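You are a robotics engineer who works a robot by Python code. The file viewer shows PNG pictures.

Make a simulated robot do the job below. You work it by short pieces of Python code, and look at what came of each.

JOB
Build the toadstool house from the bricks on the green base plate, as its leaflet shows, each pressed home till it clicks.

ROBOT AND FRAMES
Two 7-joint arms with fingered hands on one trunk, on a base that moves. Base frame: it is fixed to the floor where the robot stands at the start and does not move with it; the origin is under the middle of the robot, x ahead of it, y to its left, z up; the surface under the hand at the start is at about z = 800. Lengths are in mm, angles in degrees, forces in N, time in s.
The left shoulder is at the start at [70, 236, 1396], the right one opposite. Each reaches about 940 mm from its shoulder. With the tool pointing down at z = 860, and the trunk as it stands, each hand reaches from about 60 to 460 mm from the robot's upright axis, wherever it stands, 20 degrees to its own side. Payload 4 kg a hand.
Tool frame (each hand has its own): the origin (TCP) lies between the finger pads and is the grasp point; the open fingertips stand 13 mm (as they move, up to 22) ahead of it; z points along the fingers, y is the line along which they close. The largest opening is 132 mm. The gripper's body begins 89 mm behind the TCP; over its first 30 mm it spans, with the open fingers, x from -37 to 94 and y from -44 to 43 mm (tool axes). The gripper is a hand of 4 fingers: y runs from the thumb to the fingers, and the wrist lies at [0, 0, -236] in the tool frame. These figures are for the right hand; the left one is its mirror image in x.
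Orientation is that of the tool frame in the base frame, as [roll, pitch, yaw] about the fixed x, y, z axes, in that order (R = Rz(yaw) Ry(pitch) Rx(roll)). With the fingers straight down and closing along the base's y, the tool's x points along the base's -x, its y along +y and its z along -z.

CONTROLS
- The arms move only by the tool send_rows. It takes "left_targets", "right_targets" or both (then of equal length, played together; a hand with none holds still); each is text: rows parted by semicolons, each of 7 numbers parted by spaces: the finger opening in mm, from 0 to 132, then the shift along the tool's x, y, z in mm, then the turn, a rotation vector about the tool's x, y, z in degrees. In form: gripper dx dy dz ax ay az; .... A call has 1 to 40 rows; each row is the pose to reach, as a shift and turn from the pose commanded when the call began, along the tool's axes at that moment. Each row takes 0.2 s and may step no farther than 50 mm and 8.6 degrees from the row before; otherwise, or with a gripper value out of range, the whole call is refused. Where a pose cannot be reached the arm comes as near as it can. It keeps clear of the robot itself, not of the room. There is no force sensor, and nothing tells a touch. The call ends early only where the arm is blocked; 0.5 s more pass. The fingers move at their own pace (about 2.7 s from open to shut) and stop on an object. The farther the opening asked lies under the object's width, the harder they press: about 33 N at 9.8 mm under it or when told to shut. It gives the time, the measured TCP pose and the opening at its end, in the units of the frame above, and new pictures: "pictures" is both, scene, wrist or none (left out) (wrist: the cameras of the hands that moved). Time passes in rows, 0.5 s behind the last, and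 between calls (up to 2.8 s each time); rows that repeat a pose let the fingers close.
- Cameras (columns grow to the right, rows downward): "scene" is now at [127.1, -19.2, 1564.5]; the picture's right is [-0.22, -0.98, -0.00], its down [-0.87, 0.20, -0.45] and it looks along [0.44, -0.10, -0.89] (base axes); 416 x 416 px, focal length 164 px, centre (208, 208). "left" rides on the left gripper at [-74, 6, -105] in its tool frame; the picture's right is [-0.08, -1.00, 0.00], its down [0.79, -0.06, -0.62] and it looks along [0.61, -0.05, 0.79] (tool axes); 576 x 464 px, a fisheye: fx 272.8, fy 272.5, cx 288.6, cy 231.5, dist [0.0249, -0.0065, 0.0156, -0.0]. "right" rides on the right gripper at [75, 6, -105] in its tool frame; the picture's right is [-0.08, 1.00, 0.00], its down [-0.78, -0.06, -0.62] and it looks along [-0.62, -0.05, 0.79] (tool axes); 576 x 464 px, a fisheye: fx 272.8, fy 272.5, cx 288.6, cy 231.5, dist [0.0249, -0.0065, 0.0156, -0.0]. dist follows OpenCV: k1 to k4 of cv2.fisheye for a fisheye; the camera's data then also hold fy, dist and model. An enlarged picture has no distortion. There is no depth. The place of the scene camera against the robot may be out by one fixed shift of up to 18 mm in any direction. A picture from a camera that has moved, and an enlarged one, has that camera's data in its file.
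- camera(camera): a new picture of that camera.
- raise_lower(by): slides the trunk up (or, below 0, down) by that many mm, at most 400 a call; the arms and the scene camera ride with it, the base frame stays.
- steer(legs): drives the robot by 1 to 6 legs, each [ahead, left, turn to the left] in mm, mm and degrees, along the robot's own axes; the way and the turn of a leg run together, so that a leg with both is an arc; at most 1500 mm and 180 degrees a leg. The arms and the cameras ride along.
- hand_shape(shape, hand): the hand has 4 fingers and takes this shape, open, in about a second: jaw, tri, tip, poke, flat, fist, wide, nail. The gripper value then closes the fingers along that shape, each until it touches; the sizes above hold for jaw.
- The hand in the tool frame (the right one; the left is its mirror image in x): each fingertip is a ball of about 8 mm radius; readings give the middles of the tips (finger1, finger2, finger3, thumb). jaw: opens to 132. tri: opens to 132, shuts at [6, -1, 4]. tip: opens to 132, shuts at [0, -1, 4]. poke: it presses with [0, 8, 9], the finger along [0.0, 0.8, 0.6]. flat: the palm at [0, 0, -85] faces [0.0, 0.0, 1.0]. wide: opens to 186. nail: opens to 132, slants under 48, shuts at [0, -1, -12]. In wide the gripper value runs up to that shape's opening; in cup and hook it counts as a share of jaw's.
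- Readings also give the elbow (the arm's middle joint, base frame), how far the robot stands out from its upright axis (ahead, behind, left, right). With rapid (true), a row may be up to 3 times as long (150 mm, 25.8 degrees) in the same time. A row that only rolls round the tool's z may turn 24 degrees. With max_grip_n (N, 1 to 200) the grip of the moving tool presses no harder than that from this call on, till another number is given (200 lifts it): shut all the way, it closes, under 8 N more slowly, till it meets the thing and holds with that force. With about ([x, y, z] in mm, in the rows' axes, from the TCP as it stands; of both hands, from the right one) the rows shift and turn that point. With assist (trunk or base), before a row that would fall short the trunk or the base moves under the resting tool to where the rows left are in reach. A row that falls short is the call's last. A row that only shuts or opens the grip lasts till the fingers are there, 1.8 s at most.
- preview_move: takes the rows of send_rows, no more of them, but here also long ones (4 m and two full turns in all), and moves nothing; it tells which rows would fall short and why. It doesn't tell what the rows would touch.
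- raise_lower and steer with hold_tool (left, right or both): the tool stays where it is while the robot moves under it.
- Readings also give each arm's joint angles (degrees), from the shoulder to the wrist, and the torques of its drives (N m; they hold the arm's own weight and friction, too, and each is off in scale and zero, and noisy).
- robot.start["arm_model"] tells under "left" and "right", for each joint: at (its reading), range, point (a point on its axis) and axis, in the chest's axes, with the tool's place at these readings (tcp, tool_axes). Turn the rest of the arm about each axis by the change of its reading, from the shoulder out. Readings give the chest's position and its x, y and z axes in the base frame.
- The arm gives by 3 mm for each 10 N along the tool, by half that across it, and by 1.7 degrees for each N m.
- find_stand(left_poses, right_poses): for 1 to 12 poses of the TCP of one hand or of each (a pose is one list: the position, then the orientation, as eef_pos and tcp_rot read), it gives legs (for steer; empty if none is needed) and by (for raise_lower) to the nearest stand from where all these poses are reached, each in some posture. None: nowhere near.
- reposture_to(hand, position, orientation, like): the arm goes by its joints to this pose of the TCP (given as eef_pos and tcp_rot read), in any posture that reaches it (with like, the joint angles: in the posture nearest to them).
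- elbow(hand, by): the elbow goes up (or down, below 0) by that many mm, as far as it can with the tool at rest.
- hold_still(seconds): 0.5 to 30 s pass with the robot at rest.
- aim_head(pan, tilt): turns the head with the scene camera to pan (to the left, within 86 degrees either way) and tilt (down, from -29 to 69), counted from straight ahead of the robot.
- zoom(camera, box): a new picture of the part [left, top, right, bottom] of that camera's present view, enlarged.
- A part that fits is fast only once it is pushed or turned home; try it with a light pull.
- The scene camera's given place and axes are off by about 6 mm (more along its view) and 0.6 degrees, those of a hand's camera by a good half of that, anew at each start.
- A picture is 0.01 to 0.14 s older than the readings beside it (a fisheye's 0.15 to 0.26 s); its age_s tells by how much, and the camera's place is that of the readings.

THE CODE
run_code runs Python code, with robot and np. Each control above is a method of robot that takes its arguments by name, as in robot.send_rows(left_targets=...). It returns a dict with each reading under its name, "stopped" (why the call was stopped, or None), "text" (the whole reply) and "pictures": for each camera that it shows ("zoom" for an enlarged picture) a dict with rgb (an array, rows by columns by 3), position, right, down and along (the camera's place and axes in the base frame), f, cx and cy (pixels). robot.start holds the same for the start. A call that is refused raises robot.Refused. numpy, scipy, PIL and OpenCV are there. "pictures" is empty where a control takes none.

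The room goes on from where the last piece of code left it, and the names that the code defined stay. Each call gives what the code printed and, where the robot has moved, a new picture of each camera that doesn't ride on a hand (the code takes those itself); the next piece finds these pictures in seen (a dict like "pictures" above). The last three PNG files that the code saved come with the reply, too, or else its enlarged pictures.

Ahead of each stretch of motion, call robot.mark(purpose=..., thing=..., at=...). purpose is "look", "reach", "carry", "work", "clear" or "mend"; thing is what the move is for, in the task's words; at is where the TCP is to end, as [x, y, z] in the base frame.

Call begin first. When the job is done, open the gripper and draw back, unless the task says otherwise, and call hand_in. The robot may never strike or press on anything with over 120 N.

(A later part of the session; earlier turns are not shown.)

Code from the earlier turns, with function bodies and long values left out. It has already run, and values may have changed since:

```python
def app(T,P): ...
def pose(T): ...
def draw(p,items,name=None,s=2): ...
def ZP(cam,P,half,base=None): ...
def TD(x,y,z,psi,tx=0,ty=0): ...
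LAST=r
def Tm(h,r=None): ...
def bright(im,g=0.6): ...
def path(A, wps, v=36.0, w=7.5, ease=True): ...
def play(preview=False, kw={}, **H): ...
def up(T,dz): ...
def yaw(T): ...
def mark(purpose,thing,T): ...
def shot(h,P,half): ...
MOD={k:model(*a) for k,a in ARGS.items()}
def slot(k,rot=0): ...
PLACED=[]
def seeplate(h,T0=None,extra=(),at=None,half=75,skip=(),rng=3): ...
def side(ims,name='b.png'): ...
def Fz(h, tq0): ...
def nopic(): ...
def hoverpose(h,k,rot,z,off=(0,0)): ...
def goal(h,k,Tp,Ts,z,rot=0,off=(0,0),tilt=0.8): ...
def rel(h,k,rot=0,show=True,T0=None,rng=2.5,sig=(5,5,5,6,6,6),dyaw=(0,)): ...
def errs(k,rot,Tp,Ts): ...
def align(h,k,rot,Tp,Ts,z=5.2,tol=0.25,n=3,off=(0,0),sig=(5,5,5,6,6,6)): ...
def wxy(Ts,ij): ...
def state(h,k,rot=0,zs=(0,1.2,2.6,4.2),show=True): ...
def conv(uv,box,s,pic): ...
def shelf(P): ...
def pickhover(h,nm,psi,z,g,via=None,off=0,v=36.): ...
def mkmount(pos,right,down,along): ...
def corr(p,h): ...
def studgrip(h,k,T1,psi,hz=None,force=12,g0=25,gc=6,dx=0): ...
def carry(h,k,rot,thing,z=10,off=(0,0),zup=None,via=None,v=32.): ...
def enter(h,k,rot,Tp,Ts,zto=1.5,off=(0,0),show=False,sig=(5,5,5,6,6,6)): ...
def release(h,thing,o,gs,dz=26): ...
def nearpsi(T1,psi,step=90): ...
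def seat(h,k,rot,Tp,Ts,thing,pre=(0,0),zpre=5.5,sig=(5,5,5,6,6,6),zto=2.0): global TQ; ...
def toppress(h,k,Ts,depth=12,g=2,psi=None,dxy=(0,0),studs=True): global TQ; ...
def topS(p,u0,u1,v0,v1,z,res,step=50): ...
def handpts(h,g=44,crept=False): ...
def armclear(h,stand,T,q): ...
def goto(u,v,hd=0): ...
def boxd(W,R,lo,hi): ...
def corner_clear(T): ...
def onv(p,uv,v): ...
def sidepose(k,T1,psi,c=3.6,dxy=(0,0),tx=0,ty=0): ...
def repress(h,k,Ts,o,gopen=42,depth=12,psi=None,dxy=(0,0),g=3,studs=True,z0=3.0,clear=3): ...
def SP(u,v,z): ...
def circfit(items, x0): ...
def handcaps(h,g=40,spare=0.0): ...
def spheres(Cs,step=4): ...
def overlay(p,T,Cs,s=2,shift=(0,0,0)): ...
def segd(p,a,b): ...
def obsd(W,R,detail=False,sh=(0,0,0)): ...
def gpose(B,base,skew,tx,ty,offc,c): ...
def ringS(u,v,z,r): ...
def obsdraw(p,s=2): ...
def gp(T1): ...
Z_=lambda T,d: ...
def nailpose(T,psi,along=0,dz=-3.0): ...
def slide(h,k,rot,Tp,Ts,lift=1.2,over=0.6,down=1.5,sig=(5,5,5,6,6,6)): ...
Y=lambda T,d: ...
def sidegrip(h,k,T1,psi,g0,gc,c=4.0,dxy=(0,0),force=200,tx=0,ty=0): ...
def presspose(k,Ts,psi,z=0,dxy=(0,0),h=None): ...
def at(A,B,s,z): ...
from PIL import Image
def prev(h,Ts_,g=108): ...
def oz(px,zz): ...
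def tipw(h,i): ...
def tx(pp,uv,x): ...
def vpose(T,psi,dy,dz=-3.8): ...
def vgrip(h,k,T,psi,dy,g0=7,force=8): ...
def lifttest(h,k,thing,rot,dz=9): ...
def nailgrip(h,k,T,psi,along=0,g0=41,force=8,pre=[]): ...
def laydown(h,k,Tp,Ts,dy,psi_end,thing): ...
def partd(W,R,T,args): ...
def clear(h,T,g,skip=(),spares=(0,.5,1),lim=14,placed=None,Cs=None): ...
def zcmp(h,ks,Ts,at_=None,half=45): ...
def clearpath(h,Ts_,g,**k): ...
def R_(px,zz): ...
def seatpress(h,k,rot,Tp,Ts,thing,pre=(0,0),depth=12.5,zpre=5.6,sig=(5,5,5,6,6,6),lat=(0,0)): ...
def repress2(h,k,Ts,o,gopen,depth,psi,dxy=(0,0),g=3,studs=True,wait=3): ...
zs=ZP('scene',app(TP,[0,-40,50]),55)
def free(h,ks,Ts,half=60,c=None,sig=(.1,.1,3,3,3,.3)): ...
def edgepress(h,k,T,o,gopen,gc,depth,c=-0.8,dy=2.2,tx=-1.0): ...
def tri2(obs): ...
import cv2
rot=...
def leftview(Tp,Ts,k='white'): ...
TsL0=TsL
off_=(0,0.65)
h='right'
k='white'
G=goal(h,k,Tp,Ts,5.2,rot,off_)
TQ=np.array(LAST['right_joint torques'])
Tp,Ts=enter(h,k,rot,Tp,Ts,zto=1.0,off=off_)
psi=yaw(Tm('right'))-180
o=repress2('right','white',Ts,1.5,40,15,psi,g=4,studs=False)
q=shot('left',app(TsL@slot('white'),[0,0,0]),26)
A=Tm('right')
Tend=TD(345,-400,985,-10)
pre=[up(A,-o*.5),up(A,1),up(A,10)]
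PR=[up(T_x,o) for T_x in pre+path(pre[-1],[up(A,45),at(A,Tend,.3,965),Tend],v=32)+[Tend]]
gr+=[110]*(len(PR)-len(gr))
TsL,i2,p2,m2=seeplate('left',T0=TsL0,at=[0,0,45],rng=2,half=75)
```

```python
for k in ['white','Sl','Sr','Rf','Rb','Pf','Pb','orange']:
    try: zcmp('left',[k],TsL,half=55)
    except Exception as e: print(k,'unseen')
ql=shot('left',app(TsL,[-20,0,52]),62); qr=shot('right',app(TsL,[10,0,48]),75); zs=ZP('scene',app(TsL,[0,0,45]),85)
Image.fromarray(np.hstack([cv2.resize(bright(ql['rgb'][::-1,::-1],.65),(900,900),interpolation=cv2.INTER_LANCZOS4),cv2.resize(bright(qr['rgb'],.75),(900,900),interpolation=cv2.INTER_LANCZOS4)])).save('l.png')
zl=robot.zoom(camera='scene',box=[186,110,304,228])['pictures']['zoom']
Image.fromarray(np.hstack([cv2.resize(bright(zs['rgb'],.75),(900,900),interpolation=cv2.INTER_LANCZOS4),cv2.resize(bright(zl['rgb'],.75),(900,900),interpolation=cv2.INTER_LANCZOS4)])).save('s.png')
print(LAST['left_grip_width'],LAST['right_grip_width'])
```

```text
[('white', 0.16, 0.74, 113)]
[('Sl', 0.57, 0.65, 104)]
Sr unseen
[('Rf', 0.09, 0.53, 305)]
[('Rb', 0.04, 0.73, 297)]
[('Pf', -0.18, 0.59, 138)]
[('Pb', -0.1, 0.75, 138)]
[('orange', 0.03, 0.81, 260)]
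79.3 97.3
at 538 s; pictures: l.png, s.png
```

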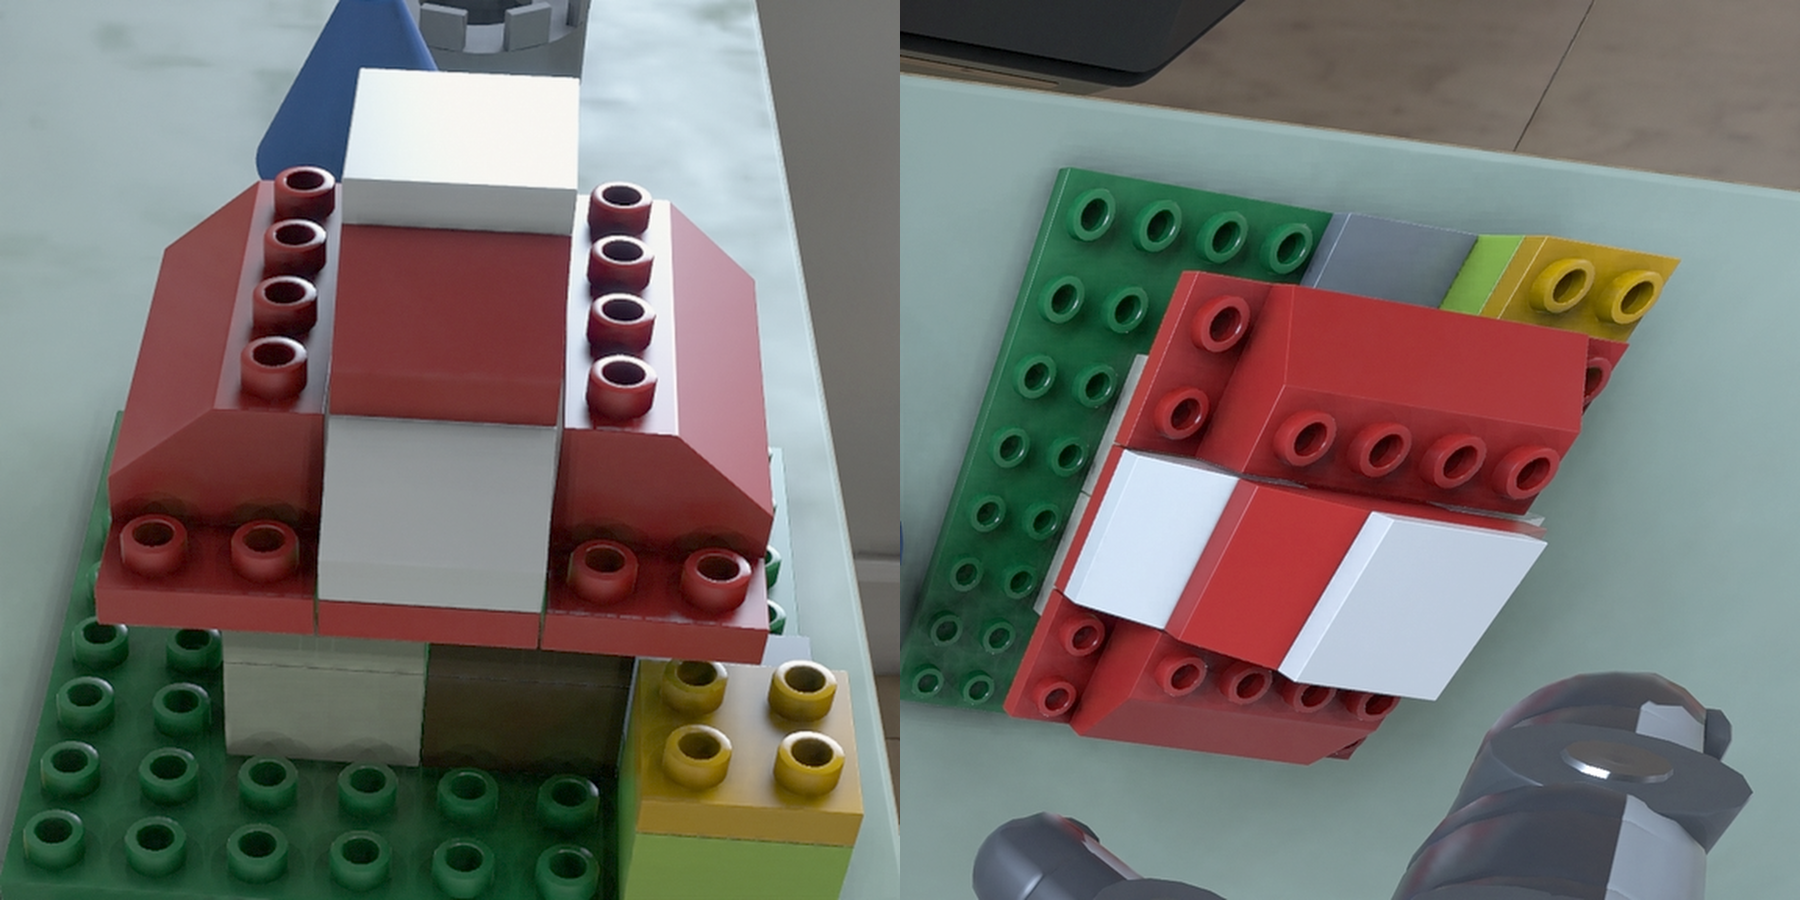

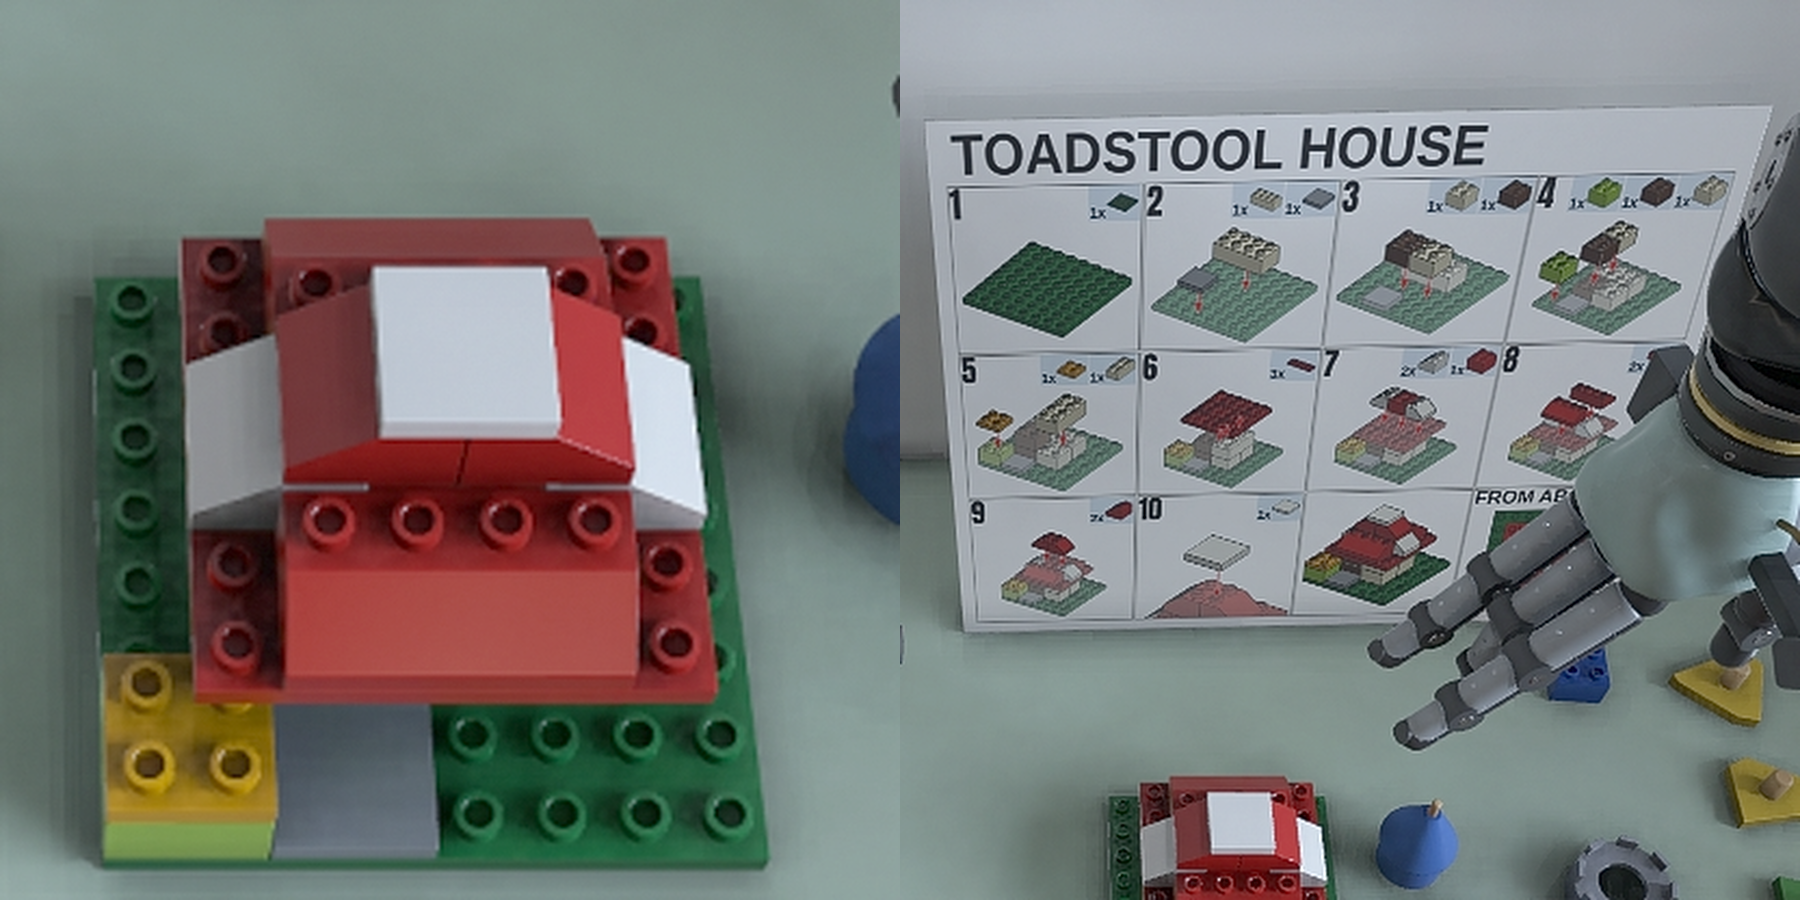

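Request:
hand_in()

```text
Handed in.
```

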